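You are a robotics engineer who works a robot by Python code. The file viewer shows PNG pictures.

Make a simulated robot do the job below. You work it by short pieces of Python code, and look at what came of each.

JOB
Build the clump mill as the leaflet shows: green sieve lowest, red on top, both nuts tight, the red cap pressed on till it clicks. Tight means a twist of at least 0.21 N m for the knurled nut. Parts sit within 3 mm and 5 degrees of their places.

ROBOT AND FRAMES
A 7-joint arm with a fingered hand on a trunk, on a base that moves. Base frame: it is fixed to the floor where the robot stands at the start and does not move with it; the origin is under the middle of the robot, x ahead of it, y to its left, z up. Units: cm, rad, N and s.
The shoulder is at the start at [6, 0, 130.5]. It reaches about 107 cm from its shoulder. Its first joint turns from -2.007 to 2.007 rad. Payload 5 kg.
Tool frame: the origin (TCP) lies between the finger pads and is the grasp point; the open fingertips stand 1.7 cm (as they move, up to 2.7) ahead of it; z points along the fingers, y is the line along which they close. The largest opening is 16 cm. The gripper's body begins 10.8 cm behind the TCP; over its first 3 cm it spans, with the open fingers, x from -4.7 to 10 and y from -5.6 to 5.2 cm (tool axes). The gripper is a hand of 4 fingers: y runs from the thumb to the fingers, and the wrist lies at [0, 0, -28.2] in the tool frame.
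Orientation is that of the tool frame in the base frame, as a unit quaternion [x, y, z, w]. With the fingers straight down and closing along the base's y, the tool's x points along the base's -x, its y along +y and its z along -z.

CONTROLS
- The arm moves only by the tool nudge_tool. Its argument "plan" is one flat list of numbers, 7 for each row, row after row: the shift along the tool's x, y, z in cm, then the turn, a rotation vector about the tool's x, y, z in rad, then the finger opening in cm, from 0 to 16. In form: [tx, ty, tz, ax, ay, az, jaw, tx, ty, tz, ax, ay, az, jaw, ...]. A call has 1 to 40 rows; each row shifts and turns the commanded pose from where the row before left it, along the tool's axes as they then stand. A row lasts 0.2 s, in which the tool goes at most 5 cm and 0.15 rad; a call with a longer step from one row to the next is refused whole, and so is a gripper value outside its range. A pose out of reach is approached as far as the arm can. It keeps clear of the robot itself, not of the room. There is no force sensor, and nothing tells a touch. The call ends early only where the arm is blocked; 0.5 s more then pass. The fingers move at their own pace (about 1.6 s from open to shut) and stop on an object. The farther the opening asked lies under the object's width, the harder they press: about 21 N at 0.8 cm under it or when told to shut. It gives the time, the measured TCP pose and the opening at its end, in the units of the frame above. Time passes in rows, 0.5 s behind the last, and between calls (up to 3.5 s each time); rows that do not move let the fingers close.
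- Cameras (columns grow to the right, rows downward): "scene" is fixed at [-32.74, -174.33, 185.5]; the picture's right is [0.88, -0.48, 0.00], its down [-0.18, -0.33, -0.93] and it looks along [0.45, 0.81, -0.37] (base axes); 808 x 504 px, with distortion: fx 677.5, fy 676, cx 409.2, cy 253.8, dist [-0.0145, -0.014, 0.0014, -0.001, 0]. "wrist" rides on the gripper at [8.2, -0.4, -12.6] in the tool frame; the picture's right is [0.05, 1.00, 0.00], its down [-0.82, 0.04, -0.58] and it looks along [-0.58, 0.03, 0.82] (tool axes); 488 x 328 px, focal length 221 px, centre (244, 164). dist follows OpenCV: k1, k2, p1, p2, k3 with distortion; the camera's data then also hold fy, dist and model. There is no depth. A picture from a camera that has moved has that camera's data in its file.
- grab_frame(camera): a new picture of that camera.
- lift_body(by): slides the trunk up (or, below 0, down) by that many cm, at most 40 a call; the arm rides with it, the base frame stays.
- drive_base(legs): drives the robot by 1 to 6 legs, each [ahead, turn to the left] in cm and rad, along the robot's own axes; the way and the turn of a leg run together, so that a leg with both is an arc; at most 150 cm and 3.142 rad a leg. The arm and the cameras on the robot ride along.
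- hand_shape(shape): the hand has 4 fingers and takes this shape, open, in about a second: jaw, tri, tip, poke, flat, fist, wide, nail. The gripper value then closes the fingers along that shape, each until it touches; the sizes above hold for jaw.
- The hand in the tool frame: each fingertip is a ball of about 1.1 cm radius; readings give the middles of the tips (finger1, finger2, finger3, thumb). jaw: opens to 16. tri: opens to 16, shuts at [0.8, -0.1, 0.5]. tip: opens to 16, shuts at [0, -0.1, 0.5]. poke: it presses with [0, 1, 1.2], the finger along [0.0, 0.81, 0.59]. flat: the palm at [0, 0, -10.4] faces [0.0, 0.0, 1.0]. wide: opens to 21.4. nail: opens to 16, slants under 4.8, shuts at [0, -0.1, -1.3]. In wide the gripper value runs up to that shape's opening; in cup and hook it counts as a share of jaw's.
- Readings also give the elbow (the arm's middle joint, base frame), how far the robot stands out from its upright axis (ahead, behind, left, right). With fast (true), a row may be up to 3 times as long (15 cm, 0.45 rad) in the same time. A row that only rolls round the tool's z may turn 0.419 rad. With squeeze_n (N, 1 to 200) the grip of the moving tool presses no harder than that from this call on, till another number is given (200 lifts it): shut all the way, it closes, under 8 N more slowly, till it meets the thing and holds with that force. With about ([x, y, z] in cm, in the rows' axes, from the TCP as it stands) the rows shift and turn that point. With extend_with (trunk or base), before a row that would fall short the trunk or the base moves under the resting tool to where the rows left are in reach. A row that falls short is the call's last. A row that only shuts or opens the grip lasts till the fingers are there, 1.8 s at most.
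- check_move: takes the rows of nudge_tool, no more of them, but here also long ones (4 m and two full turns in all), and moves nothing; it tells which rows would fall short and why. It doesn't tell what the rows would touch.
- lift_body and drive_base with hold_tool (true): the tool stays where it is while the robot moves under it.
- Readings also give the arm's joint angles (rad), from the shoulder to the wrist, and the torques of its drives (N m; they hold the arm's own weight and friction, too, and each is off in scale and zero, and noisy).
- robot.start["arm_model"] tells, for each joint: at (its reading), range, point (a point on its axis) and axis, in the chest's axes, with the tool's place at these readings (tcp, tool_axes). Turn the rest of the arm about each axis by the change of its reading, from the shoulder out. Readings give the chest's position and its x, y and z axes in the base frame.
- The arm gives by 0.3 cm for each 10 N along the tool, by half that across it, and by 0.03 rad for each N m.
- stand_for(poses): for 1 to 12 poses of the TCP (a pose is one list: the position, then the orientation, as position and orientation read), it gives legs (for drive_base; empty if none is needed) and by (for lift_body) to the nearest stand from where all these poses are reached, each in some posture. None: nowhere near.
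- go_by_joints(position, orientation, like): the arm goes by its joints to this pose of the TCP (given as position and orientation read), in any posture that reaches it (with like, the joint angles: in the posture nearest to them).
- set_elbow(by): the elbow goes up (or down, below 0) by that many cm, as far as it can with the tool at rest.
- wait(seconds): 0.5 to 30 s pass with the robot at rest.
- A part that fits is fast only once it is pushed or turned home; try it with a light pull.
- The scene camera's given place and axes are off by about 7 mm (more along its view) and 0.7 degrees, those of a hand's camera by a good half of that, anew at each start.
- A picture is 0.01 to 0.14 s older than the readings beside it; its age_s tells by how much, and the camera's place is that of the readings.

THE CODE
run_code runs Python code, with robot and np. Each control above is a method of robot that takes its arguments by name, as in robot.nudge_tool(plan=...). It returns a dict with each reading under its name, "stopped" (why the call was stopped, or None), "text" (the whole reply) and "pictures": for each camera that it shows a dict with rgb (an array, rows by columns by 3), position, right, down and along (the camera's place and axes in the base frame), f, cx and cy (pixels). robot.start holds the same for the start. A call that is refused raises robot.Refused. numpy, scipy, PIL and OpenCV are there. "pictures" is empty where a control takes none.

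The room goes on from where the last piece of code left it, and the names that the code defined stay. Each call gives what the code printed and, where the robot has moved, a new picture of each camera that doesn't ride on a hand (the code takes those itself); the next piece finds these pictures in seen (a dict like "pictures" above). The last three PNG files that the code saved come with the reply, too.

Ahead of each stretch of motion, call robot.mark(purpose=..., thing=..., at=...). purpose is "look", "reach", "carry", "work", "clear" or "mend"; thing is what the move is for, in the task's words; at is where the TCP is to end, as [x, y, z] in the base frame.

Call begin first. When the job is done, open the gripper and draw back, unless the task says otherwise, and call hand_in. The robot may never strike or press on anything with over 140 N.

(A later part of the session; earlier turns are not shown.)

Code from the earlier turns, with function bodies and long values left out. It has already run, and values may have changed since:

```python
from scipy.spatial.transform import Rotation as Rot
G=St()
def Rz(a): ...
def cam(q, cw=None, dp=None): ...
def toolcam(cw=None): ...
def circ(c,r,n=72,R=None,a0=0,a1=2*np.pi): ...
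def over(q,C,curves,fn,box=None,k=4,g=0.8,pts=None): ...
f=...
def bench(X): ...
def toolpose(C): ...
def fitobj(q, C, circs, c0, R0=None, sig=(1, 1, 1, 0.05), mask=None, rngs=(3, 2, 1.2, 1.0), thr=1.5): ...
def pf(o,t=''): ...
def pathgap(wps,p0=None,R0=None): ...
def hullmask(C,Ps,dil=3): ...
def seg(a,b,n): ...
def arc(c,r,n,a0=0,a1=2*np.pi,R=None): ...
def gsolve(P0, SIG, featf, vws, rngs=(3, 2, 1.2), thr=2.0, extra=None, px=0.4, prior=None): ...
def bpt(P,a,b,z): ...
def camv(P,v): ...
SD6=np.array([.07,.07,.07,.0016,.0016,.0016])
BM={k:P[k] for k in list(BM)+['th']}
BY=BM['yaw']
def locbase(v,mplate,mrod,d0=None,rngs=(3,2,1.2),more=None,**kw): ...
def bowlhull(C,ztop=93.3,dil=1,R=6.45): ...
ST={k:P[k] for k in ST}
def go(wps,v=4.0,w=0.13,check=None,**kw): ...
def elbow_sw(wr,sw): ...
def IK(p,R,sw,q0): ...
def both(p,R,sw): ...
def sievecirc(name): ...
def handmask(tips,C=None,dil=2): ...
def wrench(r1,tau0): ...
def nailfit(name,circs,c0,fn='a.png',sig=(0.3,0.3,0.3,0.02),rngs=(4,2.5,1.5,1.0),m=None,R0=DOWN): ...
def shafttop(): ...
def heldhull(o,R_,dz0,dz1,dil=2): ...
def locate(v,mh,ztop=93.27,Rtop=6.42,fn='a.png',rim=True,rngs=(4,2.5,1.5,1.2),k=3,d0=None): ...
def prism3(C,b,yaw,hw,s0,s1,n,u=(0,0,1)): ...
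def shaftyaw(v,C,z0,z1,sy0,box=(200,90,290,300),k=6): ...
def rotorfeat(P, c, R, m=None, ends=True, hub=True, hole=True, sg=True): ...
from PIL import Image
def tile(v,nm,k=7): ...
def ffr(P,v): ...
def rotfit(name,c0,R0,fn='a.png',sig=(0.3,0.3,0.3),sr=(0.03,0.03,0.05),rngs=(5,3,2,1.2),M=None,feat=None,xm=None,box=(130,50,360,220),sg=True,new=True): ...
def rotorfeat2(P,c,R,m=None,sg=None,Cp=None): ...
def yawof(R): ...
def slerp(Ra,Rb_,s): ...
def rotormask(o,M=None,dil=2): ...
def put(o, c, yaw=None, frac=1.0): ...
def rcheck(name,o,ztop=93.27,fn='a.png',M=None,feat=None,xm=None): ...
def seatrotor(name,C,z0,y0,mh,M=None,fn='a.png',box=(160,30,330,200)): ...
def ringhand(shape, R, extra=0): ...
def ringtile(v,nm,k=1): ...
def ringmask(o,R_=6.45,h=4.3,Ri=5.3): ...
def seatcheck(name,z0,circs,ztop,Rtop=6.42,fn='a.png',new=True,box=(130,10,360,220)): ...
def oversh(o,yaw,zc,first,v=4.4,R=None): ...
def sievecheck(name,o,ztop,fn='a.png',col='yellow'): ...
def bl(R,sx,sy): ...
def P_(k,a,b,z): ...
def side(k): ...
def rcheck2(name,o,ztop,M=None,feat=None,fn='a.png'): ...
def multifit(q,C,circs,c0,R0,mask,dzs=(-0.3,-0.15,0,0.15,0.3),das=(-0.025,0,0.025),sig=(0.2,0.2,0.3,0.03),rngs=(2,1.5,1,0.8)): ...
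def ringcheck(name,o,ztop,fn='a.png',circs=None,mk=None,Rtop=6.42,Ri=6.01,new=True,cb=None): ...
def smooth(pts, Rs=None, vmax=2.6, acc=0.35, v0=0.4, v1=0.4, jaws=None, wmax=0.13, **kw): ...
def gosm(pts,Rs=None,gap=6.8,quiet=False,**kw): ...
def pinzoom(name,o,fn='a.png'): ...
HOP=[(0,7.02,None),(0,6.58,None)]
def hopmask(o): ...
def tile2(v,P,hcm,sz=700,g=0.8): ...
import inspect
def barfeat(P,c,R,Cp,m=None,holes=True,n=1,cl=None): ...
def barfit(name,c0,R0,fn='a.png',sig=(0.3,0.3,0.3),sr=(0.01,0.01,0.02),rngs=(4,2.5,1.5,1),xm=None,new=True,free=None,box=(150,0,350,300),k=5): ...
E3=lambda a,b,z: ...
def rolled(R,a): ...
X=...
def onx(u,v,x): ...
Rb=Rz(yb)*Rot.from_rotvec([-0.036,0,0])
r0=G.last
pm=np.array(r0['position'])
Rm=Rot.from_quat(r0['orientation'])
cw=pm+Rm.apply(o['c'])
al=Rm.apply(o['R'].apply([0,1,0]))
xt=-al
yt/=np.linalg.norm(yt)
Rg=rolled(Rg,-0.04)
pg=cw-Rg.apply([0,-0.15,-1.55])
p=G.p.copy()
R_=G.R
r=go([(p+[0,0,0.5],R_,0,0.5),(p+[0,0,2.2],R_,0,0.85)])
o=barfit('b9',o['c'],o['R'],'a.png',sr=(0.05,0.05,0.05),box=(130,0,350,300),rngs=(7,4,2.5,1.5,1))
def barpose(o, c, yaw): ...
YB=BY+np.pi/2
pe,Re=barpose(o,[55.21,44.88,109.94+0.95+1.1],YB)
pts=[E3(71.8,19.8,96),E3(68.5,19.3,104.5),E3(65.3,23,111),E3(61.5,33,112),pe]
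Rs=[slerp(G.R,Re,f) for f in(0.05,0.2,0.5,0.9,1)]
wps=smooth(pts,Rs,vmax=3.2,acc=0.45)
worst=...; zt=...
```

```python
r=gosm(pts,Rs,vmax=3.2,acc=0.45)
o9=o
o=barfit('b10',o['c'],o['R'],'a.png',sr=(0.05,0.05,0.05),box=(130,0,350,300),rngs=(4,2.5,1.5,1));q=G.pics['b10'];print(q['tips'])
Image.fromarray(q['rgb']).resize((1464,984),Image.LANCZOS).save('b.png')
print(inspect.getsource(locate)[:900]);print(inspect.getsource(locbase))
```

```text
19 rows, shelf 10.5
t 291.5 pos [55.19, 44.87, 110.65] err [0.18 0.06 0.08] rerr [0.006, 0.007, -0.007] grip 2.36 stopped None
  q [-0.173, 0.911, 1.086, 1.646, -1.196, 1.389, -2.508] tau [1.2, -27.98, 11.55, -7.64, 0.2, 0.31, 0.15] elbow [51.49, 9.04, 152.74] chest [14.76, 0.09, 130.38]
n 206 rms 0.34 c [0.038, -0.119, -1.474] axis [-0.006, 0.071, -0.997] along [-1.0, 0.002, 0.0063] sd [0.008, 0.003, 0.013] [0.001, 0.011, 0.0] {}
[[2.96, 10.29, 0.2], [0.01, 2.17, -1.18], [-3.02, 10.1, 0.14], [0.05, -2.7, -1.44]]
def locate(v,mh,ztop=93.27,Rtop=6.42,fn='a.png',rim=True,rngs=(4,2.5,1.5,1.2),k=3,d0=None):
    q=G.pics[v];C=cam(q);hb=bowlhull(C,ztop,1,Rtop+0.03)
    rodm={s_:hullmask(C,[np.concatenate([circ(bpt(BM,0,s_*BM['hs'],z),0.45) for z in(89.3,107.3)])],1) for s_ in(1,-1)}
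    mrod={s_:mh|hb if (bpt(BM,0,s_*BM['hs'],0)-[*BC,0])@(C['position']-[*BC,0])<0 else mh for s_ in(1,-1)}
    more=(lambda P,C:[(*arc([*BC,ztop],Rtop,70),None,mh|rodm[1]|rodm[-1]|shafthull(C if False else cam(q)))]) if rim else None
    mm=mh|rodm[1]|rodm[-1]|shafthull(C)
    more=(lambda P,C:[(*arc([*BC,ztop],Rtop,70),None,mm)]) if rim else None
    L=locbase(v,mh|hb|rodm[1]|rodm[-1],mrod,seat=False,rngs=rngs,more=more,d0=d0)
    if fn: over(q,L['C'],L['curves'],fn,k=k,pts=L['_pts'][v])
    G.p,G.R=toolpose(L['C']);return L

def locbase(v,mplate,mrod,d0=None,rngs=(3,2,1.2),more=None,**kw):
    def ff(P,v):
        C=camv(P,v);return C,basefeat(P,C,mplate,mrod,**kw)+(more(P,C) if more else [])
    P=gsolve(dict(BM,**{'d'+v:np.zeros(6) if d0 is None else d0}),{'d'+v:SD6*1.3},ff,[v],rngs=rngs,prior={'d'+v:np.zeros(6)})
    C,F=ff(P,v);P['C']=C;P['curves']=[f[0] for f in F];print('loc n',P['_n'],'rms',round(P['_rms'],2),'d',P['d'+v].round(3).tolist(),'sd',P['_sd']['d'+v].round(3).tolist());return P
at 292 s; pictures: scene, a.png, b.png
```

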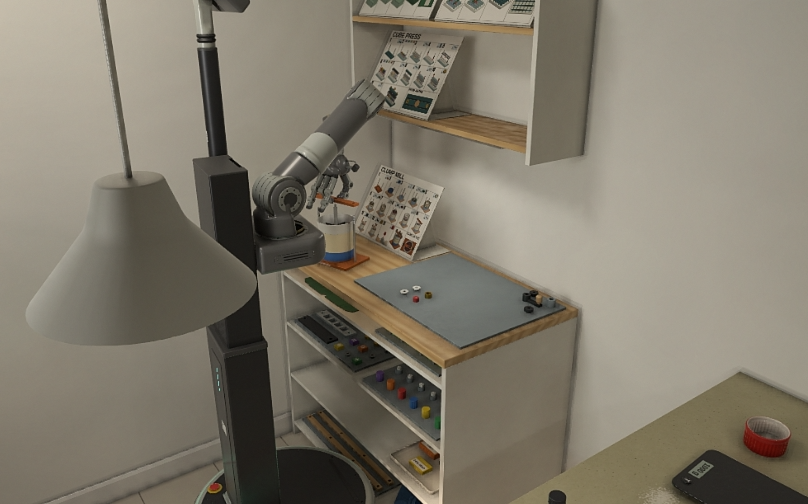

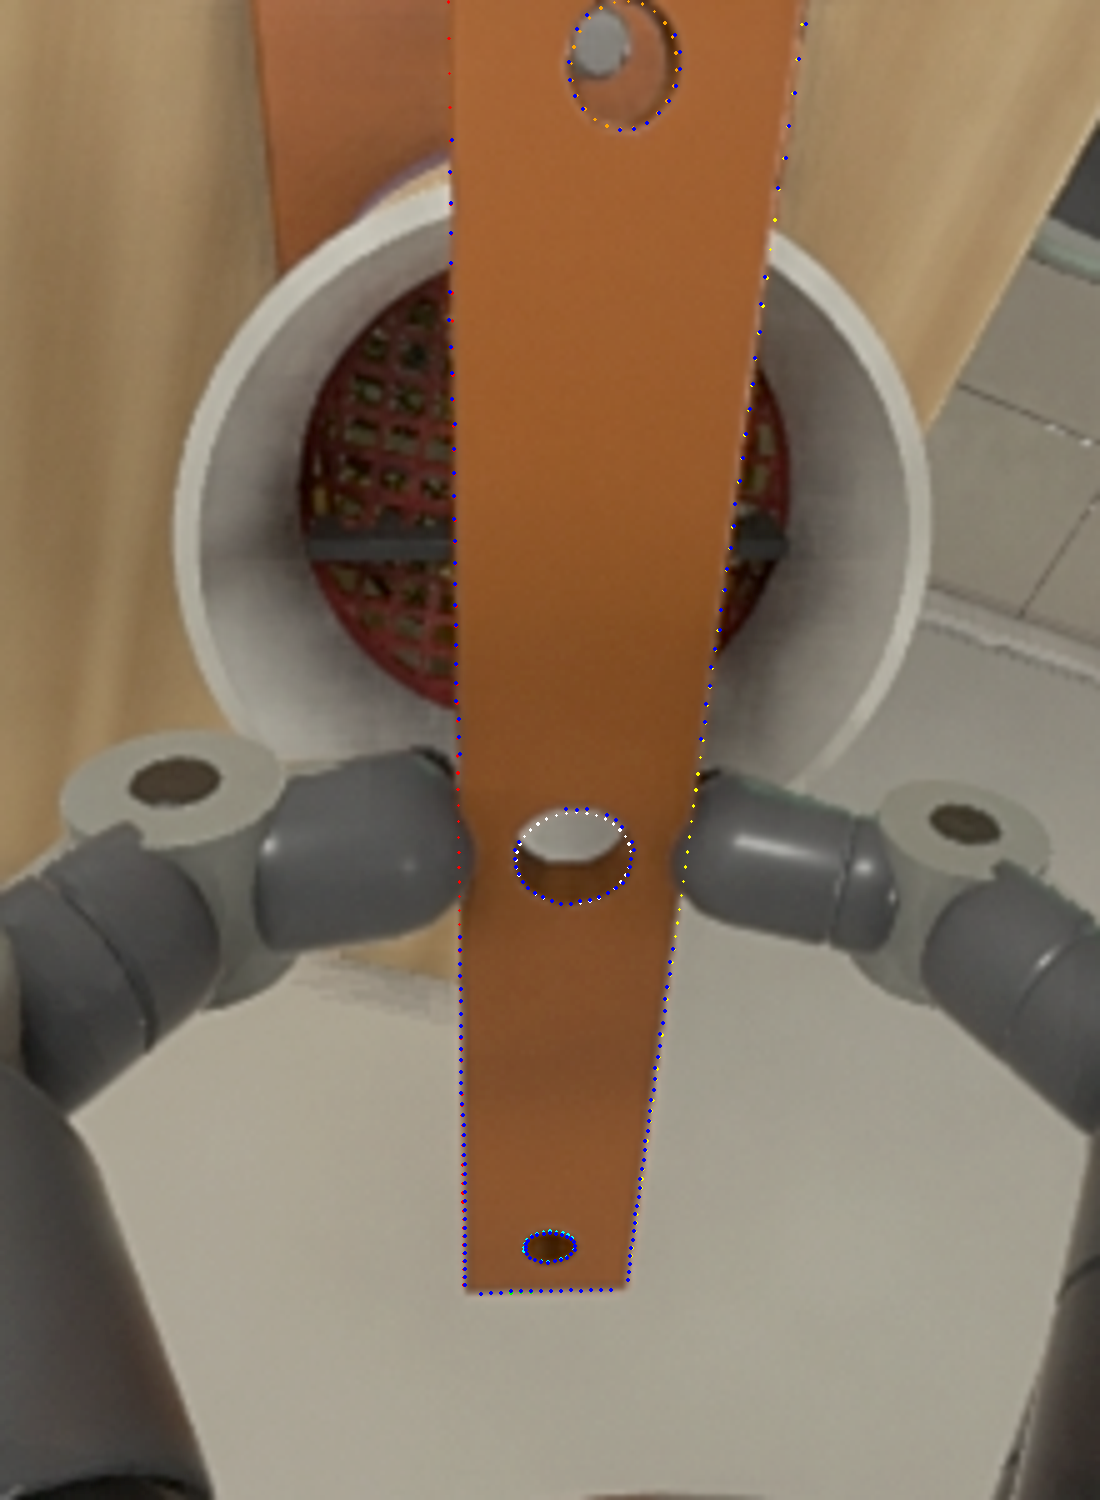

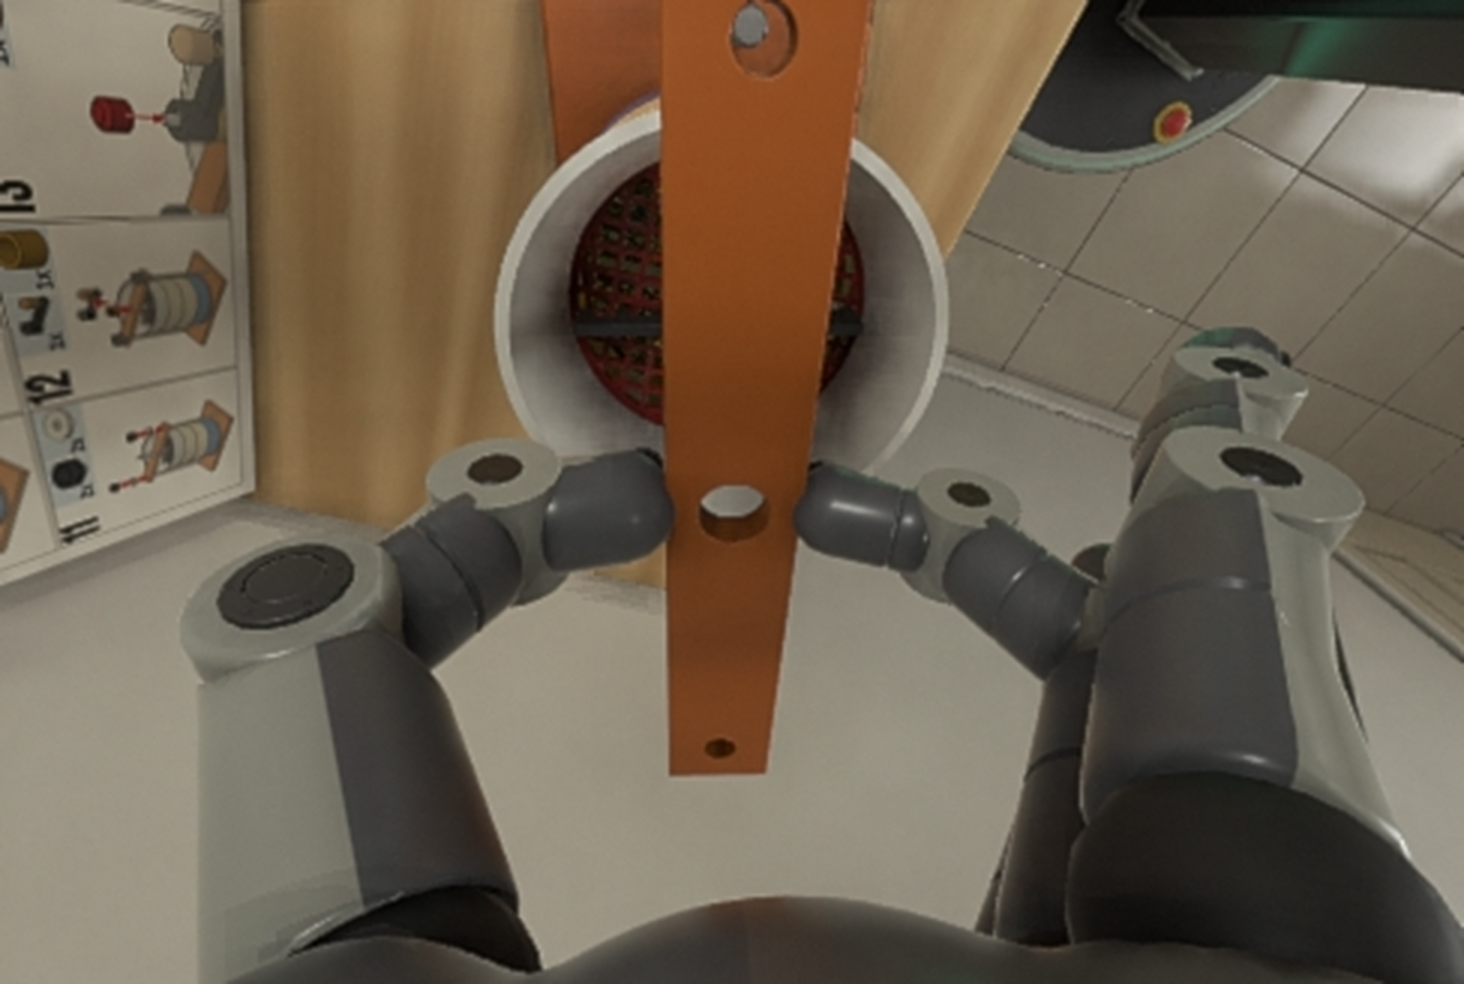

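```python
print(HOP)
def barhull(o,dil=2):
    return hullmask(toolcam(),[np.array([o['c']+o['R'].apply([a,b,z]) for a in(-1.5,1.5) for b in(-10,10) for z in(0,-1)])],dil)
HC=np.array([55.18,44.81])
RR=bpt(BM,0,-BM['hs'],BM['zt']);RL=bpt(BM,0,BM['hs'],BM['zt'])
def locbar(v,o,rodr=0.387,extra=None,fn='a.png',rngs=(4,2.5,1.5,1.2),box=(150,0,330,200),k=6,d0=None):
    q=G.pics[v];mh=handmask(q['tips'],dil=4);mb=barhull(o);T=toolcam()
    hole=hullmask(T,[o['c']+o['R'].apply(circ([0,-8.6,-0.95],0.40,24))],0)
    hb=bowlhull(cam(q),104.19,2,7.1)
    def ff(P,v_):
        C=camv(P,v_);F=[(*arc([*HC,104.19],7.02,90),None,mh|mb),(*arc([*HC,104.19],6.58,80),None,mh|mb)]
        F+=[(*seg(bpt(BM,BM['hw'],-9.5,BM['zp']),bpt(BM,BM['hw'],0,BM['zp']),25),None,mh|mb|hb)]
        if rodr: F+=[(*arc(RR-[0,0,0.09],rodr,28),None,~hole)]
        if extra: F+=extra(P,C)
        return C,F
    P=gsolve({'d'+v:np.zeros(6) if d0 is None else d0},{'d'+v:SD6*1.3},ff,[v],rngs=rngs,prior={'d'+v:np.zeros(6)})
    C,F=ff(P,v);print('loc n',P['_n'],'rms',round(P['_rms'],2),'d',P['d'+v].round(3).tolist(),'sd',P['_sd']['d'+v].round(3).tolist())
    if fn: over(q,C,[f[0] for f in F],fn,box,k,pts=P['_pts'][v])
    p,R=toolpose(C);Rb=Rz(YB-np.pi/2)
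    for nm,b,tg in[('R',-8.6,RR),('C',0,np.array([*ST['c'][:2],0])),('L',8.6,RL)]:
        X=p+R.apply(o['c']+o['R'].apply([0,b,-0.95]));print(nm,'hole-target (across,along)',Rb.inv().apply(X-tg)[:2].round(3).tolist(),'bottom z',X[2].round(2))
    print('axis',Rb.inv().apply(R.apply(o['axis'])).round(3).tolist())
    return p,R
p_,R_=locbar('b10',o)
```

```text
[(0, 7.02, None), (0, 6.58, None)]
loc n 112 rms 0.24 d [-0.014, 0.146, -0.08, -0.003, 0.002, -0.003] sd [0.008, 0.012, 0.016, 0.002, 0.001, 0.001]
R hole-target (across,along) [0.225, 0.114] bottom z 111.11
C hole-target (across,along) [0.275, 0.136] bottom z 111.1
L hole-target (across,along) [0.373, 0.163] bottom z 111.09
axis [0.006, 0.002, 1.0]
at 292 s; pictures: a.png
```

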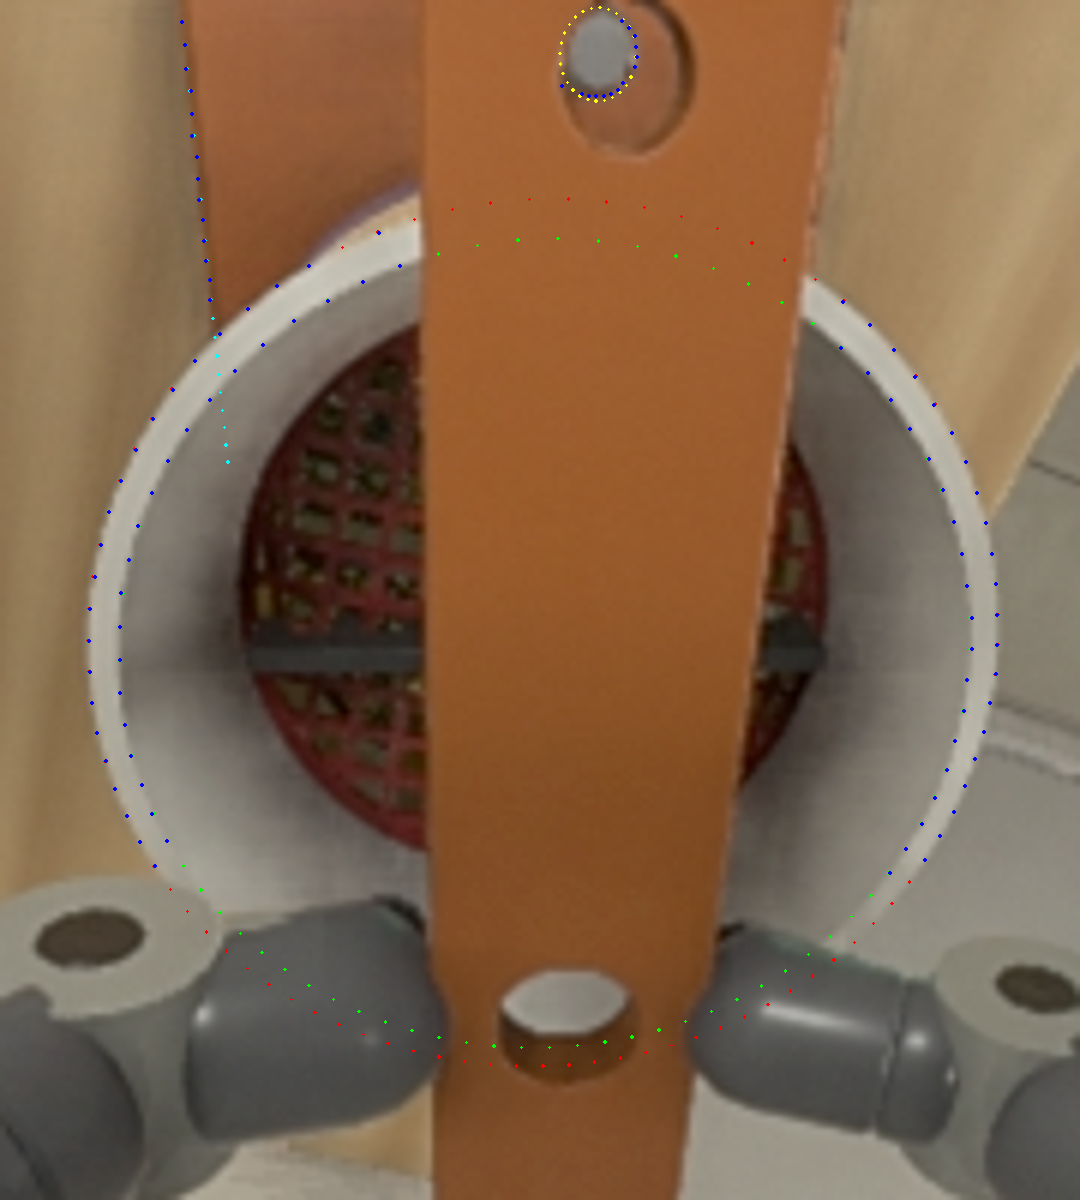

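```python
def adopt(p_,R_,f=0.65):
    r=G.last;pm=np.array(r['position']);Rm=Rot.from_quat(r['orientation'])
    if not hasattr(G,'_x'): G._x=0
    e=pm-G.p;G.p=p_-(1-f)*e
    er=(Rm*G.R.inv()).as_rotvec();G.R=Rot.from_rotvec(-(1-f)*er)*R_
adopt(p_,R_,0.7)
def barbot(o,z,dxy=(0,0),dyaw=0):
    Rb=Rz(YB+dyaw-np.pi/2);R=Rb*o['R'].inv();return np.array([55.205+dxy[0],44.875+dxy[1],z+0.95])-R.apply(o['c']),R
p1,R1=barbot(o,110.4);p2,_=barbot(o,109.35)
r=go([(p1,R1,0,0.5),(p2,R1,0,0.4)])
o=barfit('b11',o['c'],o['R'],None,sr=(0.05,0.02,0.05),rngs=(3,1.5,1))
p_,R_=locbar('b11',o)
```

```text
t 292.8 pos [55.15, 44.53, 108.91] err [ 0.17 -0.29  0.07] rerr [0.001, 0.0, 0.004] grip 2.36 stopped None
  q [-0.169, 0.927, 1.072, 1.669, -1.204, 1.353, -2.491] tau [0.67, -27.84, 11.26, -6.05, 0.17, 0.27, 0.11] elbow [51.79, 9.02, 151.95] chest [14.76, 0.08, 130.38]
n 208 rms 0.37 c [0.049, -0.119, -1.467] axis [-0.005, 0.069, -0.998] along [-1.0, 0.0021, 0.0053] sd [0.007, 0.003, 0.012] [0.001, 0.009, 0.0] {}
loc n 105 rms 0.27 d [0.081, 0.204, -0.006, -0.003, -0.0, -0.003] sd [0.007, 0.009, 0.017, 0.002, 0.001, 0.001]
R hole-target (across,along) [0.04, -0.208] bottom z 109.42
C hole-target (across,along) [0.005, -0.186] bottom z 109.43
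L hole-target (across,along) [0.018, -0.159] bottom z 109.43
axis [0.008, -0.0, 1.0]
at 293 s; pictures: scene, a.png
```

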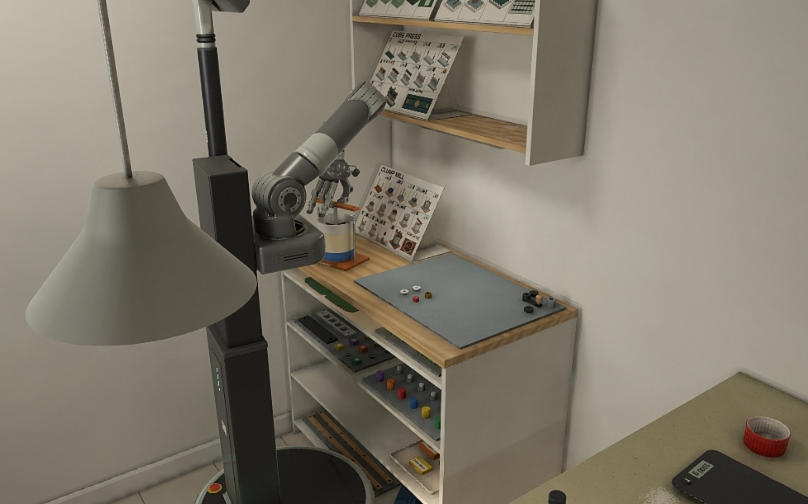

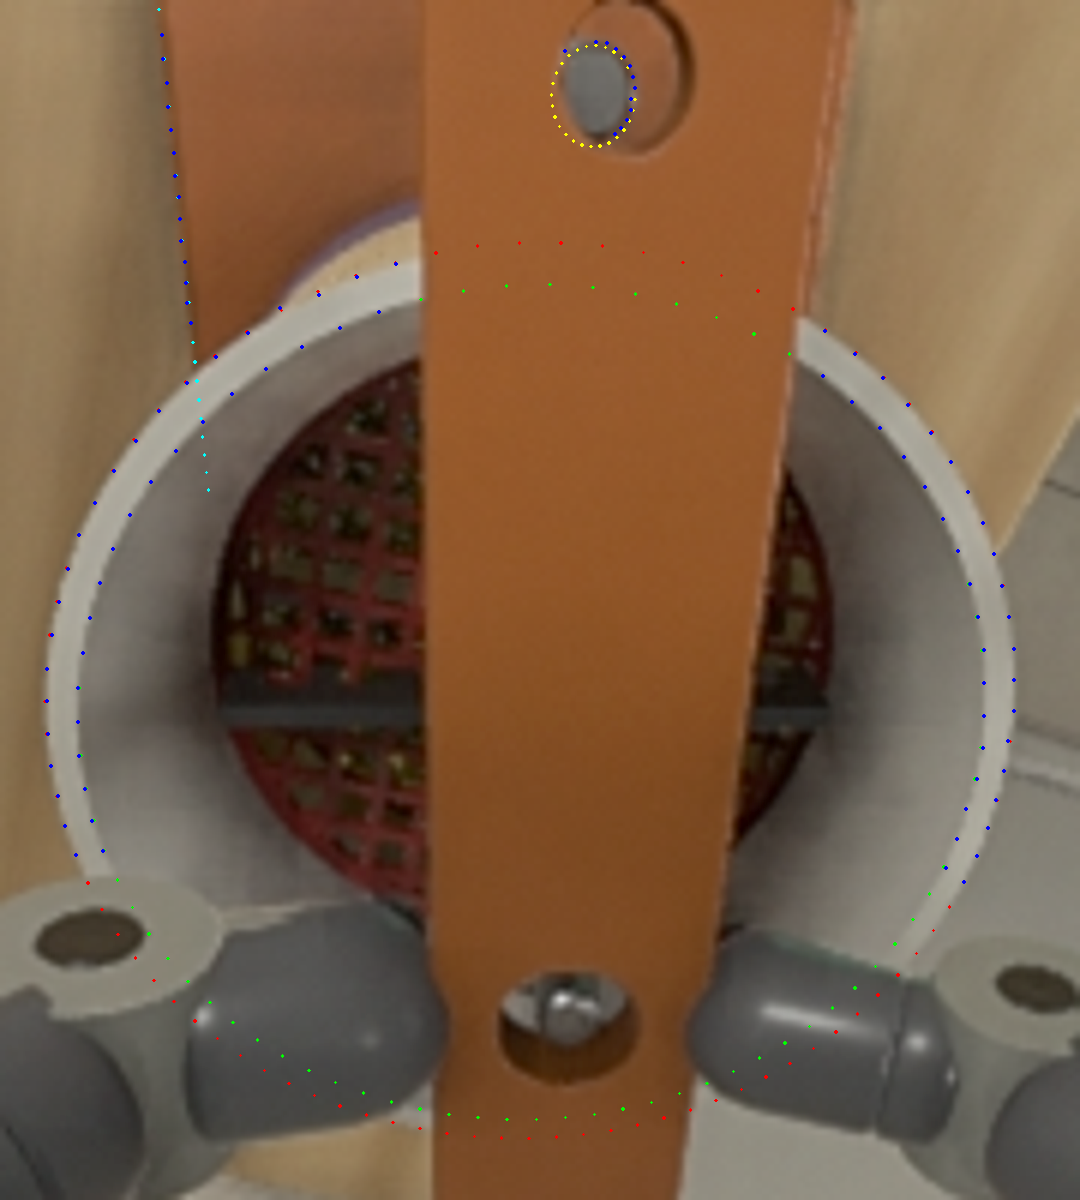

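```python
def adopt(p_,R_,f=0.7):
    G.p=G.p+f*(p_-G.p);G.R=slerp(G.R,R_,f)
def zoombar(v,p_,R_,fn='a.png'):
    q=G.pics[v];T=toolcam();inv=lambda X:R_.inv().apply(X-p_)
    over(q,T,[inv(circ([*ST['c'][:2],109.94],0.27,24)),o['c']+o['R'].apply(circ([0,0,0],0.755,40))],fn,(215,135,275,195),16)
zoombar('b11',p_,R_);print(p_-G.p)
```

```text
[ 0.1  -0.15  0.09]
at 293 s; pictures: a.png
```

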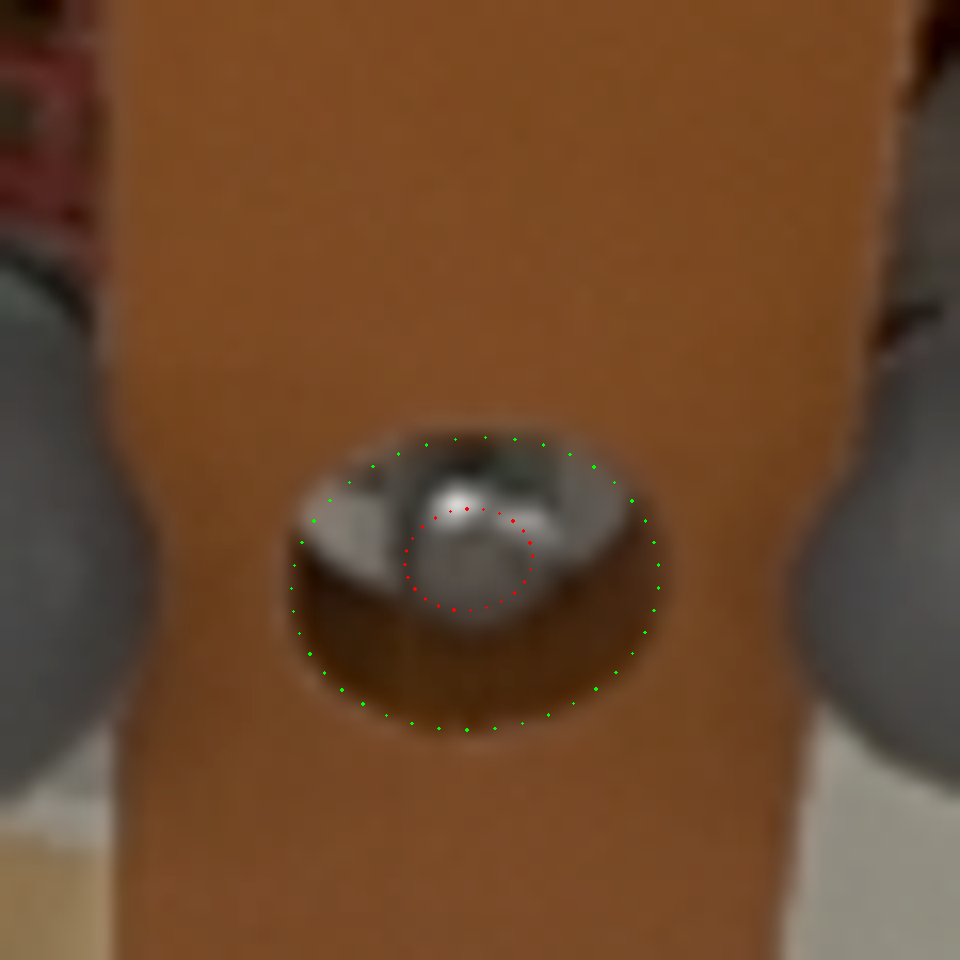

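```python
adopt(p_,R_,0.85)
p1,R1=barbot(o,109.2);p2,_=barbot(o,108.35)
r=go([(p1,R1,0,0.3),(p2,R1,0,0.3)])
o=barfit('b12',o['c'],o['R'],None,sr=(0.05,0.02,0.05),rngs=(5,3,1.5,1))
p_,R_=locbar('b12',o,rodr=None);zoombar('b12',p_,R_,'b.png')
```

```text
t 293.9 pos [55.04, 44.84, 107.87] err [0.06 0.01 0.03] rerr [0.003, -0.006, 0.003] grip 2.36 stopped None
  q [-0.182, 0.937, 1.059, 1.677, -1.218, 1.326, -2.463] tau [0.0, -27.48, 11.31, -7.31, 0.14, 0.2, 0.13] elbow [51.84, 9.33, 151.82] chest [14.76, 0.09, 130.38]
n 211 rms 0.34 c [0.036, -0.121, -1.455] axis [-0.005, 0.059, -0.998] along [-1.0, 0.0022, 0.0055] sd [0.007, 0.003, 0.012] [0.001, 0.009, 0.0] {}
loc n 91 rms 0.25 d [0.047, 0.111, -0.008, -0.0, 0.002, -0.001] sd [0.007, 0.009, 0.015, 0.002, 0.001, 0.002]
R hole-target (across,along) [0.062, 0.042] bottom z 108.38
C hole-target (across,along) [0.017, 0.064] bottom z 108.38
L hole-target (across,along) [0.019, 0.091] bottom z 108.38
axis [0.006, -0.0, 1.0]
at 294 s; pictures: scene, a.png, b.png
```

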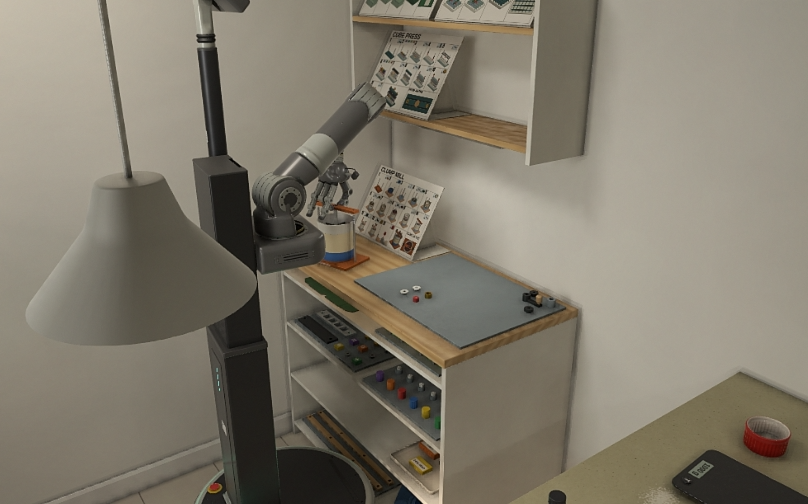

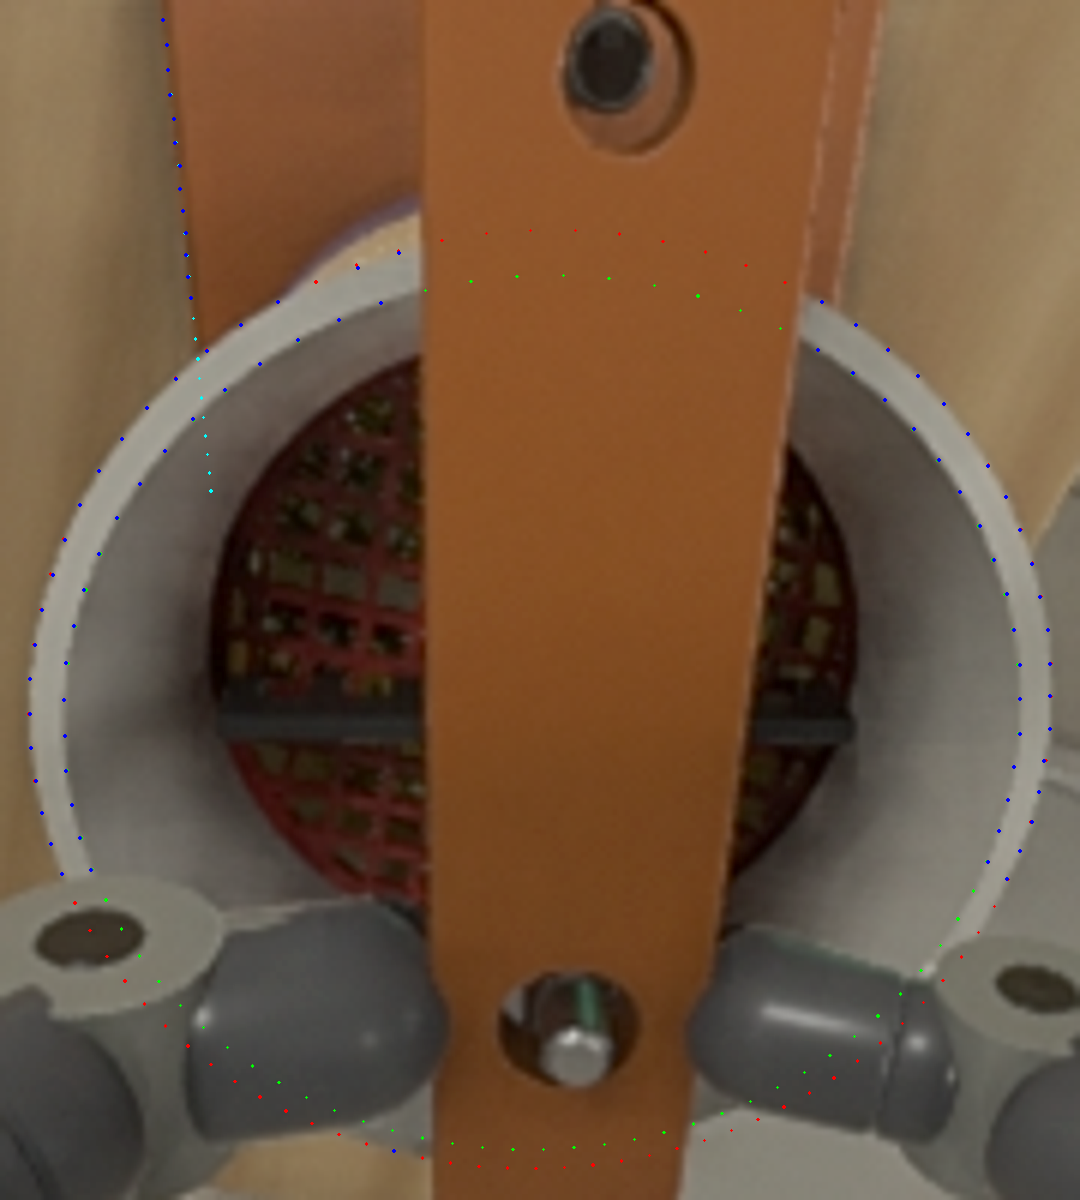

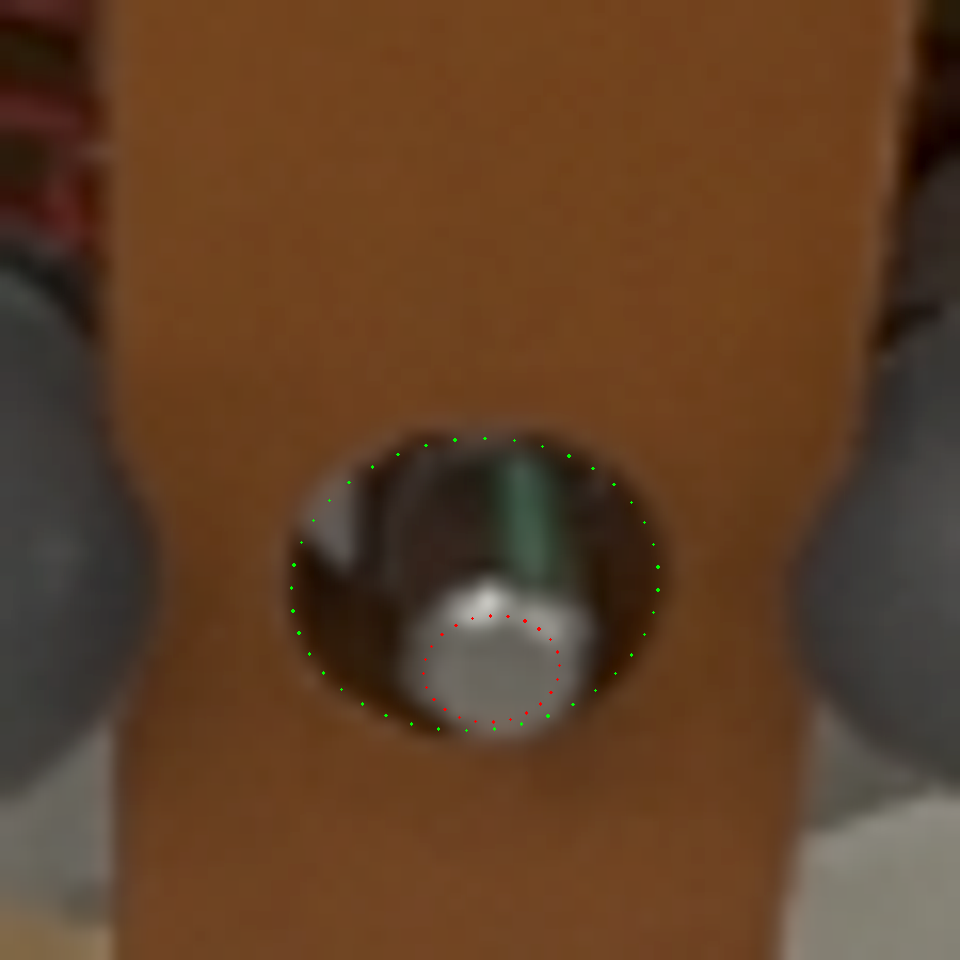

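```python
q=G.pics['b12'];T=toolcam();inv=lambda X:R_.inv().apply(X-p_)
f=fitobj(q,T,[(0,0.30,1)],inv(RR),R_.inv(),sig=(0.3,0.3,0.03,0.001),rngs=(2,1.5,1));pf(f,'rod')
X=p_+R_.apply(f['c']);Rb=Rz(YB-np.pi/2);print('rod seen - model',Rb.inv().apply(X-RR))
print('rod in bar frame',o['R'].inv().apply(f['c']-o['c']))
over(q,T,f['curves']+[o['c']+o['R'].apply(circ([0,-8.6,z],0.455,40)) for z in(0,-0.95)],'a.png',(235,0,275,35),24,pts=f['pts'])
```

```text
Traceback (most recent call last):
  File "code166", line 2, in <module>
    f=fitobj(q,T,[(0,0.30,1)],inv(RR),R_.inv(),sig=(0.3,0.3,0.03,0.001),rngs=(2,1.5,1));pf(f,'rod')
  File "code19", line 15, in fitobj
    e_,n_,ok=edges(q,C,P,Pn,rng=rng,mask=mask,sign=None if sg is None else np.array(sg)*out,thr=thr)
             ~~~~~^^^^^^^^^^^^^^^^^^^^^^^^^^^^^^^^^^^^^^^^^^^^^^^^^^^^^^^^^^^^^^^^^^^^^^^^^^^^^^^^^^
  File "code13", line 18, in edges
    if sign is not None: g=np.maximum(0,d@np.array(sign,float))
                                        ~^~~~~~~~~~~~~~~~~~~~~
ValueError: matmul: Input operand 1 does not have enough dimensions (has 0, gufunc core with signature (n?,k),(k,m?)->(n?,m?) requires 1)
at 294 s; pictures: none, as the robot has not moved
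```

```python
f=fitobj(q,T,[(0,0.30,(1,1,1))],inv(RR),R_.inv(),sig=(0.3,0.3,0.03,0.001),rngs=(2,1.5,1));pf(f,'rod')
X=p_+R_.apply(f['c']);Rb=Rz(YB-np.pi/2);print('rod seen - model',Rb.inv().apply(X-RR))
print('rod in bar frame',o['R'].inv().apply(f['c']-o['c']))
over(q,T,f['curves']+[o['c']+o['R'].apply(circ([0,-8.6,z],0.455,40)) for z in(0,-0.95)],'a.png',(235,0,275,35),24,pts=f['pts'])
```

```text
rod c [8.667, -0.195, 0.556] axis [-0.006, 0.066, -0.998] n 6 rms 0.41 sd [0.014, 0.016, 0.03, 0.001, 0.001]
rod seen - model [-0.01  0.02 -0.  ]
rod in bar frame [-0.07 -8.62 -2.06]
at 294 s; pictures: a.png
```

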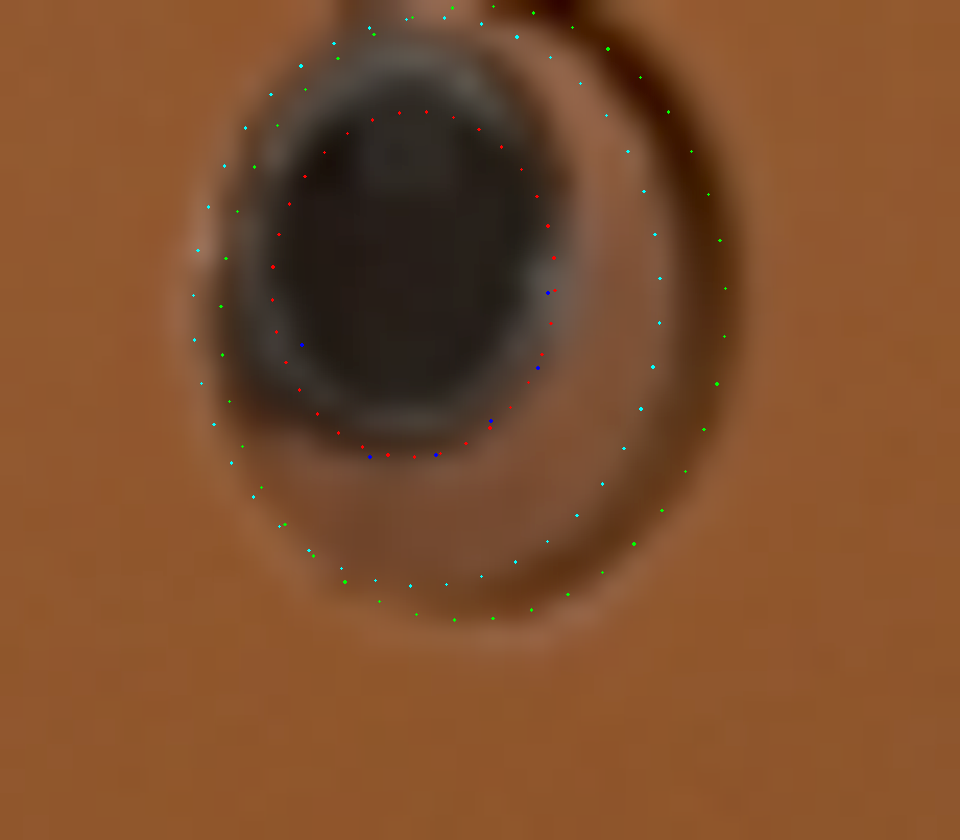

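```python
adopt(p_,R_,0.8)
dxy=(Rb.apply([0,-0.02,0]))[:2]
p1,R1=barbot(o,107.6,dxy);p2,_=barbot(o,106.7,dxy)
r=go([(p1,R1,0,0.4),(p2,R1,0,0.25)])
o12=o
o=barfit('b13',o['c'],o['R'],'b.png',sr=(0.05,0.02,0.05),rngs=(5,3,1.5,1),box=(130,0,350,300))
p_,R_=locbar('b13',o,rodr=None,fn=None)
```

```text
t 295.4 pos [55.07, 44.73, 106.28] err [ 0.06 -0.08  0.07] rerr [0.005, -0.003, 0.005] grip 2.36 stopped None
  q [-0.185, 0.956, 1.044, 1.693, -1.23, 1.283, -2.433] tau [1.35, -27.51, 12.6, -6.39, 0.0, 0.24, 0.25] elbow [52.47, 9.71, 151.23] chest [14.76, 0.1, 130.38]
n 207 rms 0.33 c [0.038, -0.125, -1.452] axis [-0.008, 0.044, -0.999] along [-1.0, 0.0016, 0.0081] sd [0.006, 0.003, 0.012] [0.001, 0.009, 0.0] {}
loc n 95 rms 0.27 d [0.089, 0.005, -0.077, -0.0, 0.003, -0.001] sd [0.006, 0.007, 0.011, 0.002, 0.001, 0.002]
R hole-target (across,along) [0.05, 0.007] bottom z 106.63
C hole-target (across,along) [-0.002, 0.029] bottom z 106.65
L hole-target (across,along) [-0.006, 0.057] bottom z 106.67
axis [0.014, -0.003, 1.0]
at 295 s; pictures: scene, b.png
```

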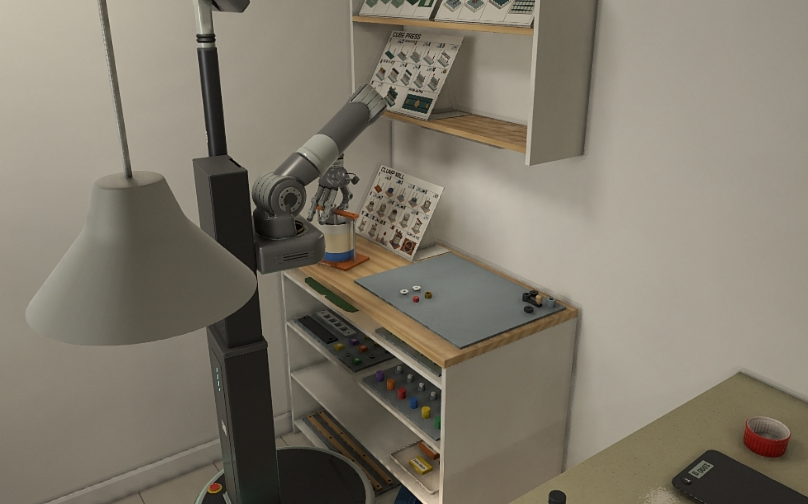

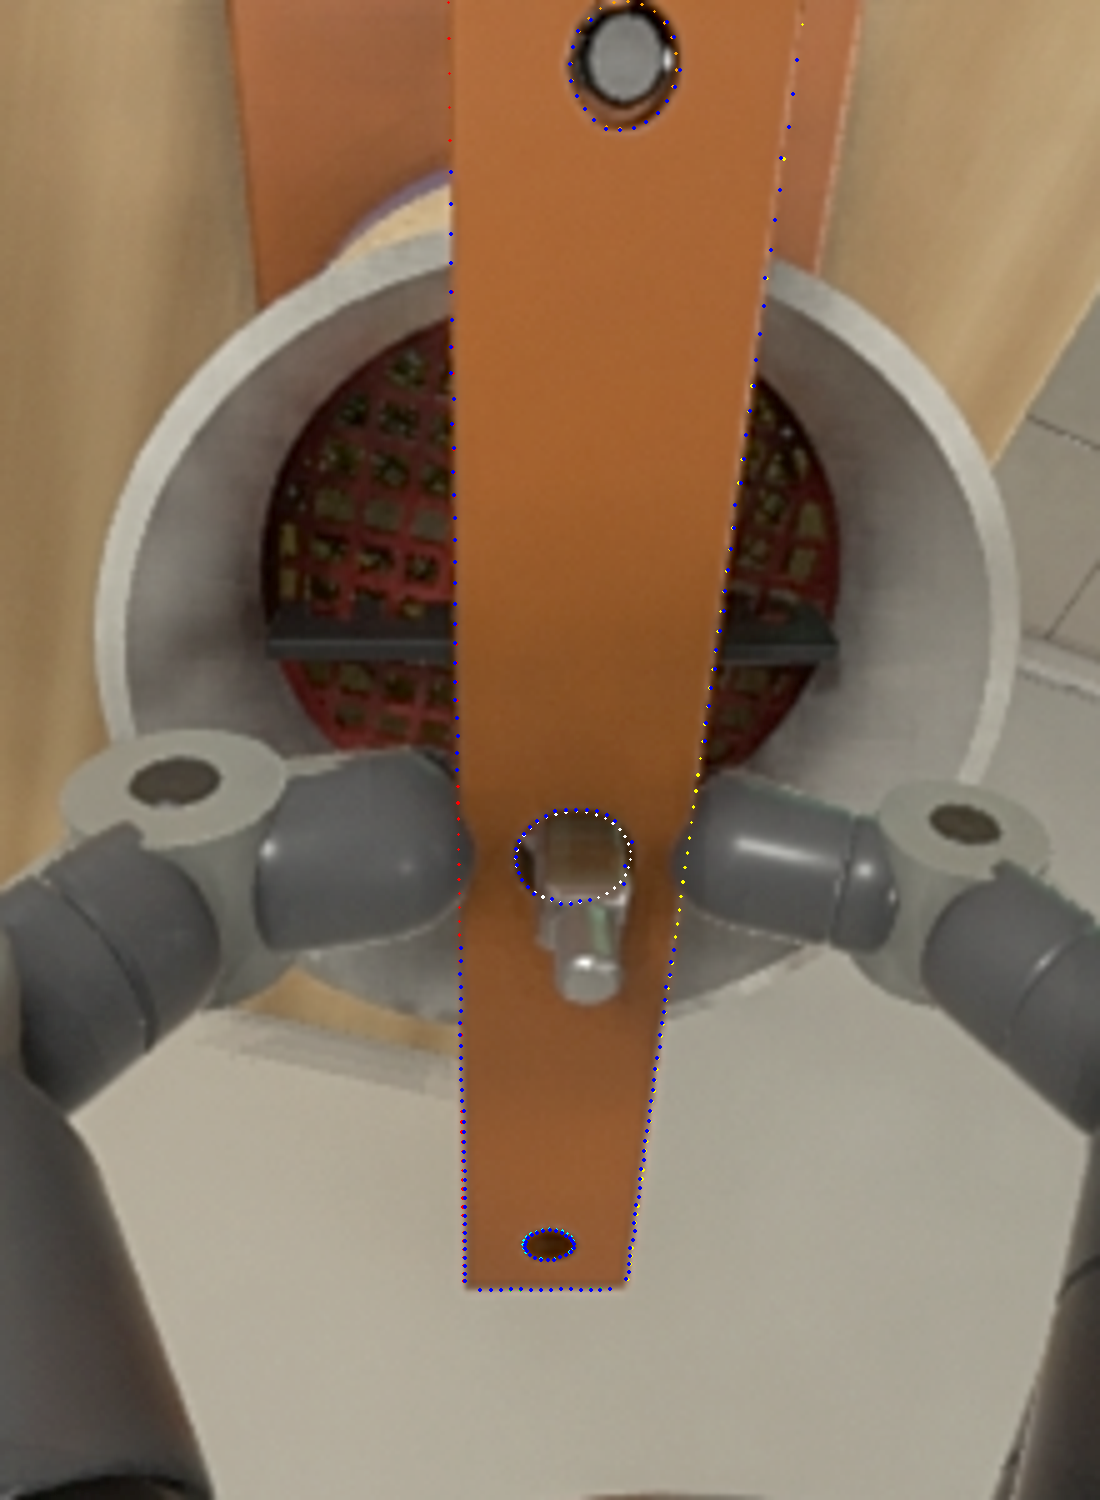

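```python
adopt(p_,R_,0.6)
p1=G.p+[0,0,-(106.65-104.6)];p2=G.p+[0,0,-(106.65-104.2)];R1=G.R
r=go([(p1,R1,0,0.55),(p2,R1,0,0.2)])
o=barfit('b14',o['c'],o['R'],None,sr=(0.05,0.02,0.05),rngs=(5,3,1.5,1),box=(130,0,350,300))
p_,R_=locbar('b14',o,rodr=None,fn=None)
Image.fromarray(G.pics['b14']['rgb']).resize((1464,984),Image.LANCZOS).save('b.png')
```

```text
t 296.9 pos [55.06, 44.73, 103.8] err [ 0.05 -0.11  0.07] rerr [0.001, -0.004, 0.002] grip 2.39 stopped None
  q [-0.192, 0.995, 1.028, 1.698, -1.26, 1.251, -2.4] tau [0.5, -28.38, 12.41, -5.39, 0.24, 0.16, 0.23] elbow [52.85, 10.05, 149.58] chest [14.92, 0.16, 130.38]
n 172 rms 0.24 c [0.099, -0.123, -1.487] axis [-0.012, 0.065, -0.998] along [-0.9999, -0.0026, 0.0121] sd [0.008, 0.003, 0.014] [0.001, 0.009, 0.0] {}
loc n 102 rms 0.27 d [0.042, 0.056, -0.097, 0.0, 0.001, -0.001] sd [0.004, 0.004, 0.01, 0.001, 0.001, 0.002]
R hole-target (across,along) [-0.006, -0.04] bottom z 104.28
C hole-target (across,along) [-0.015, -0.018] bottom z 104.27
L hole-target (across,along) [0.024, 0.009] bottom z 104.27
axis [-0.007, 0.0, 1.0]
at 297 s; pictures: scene, b.png
```

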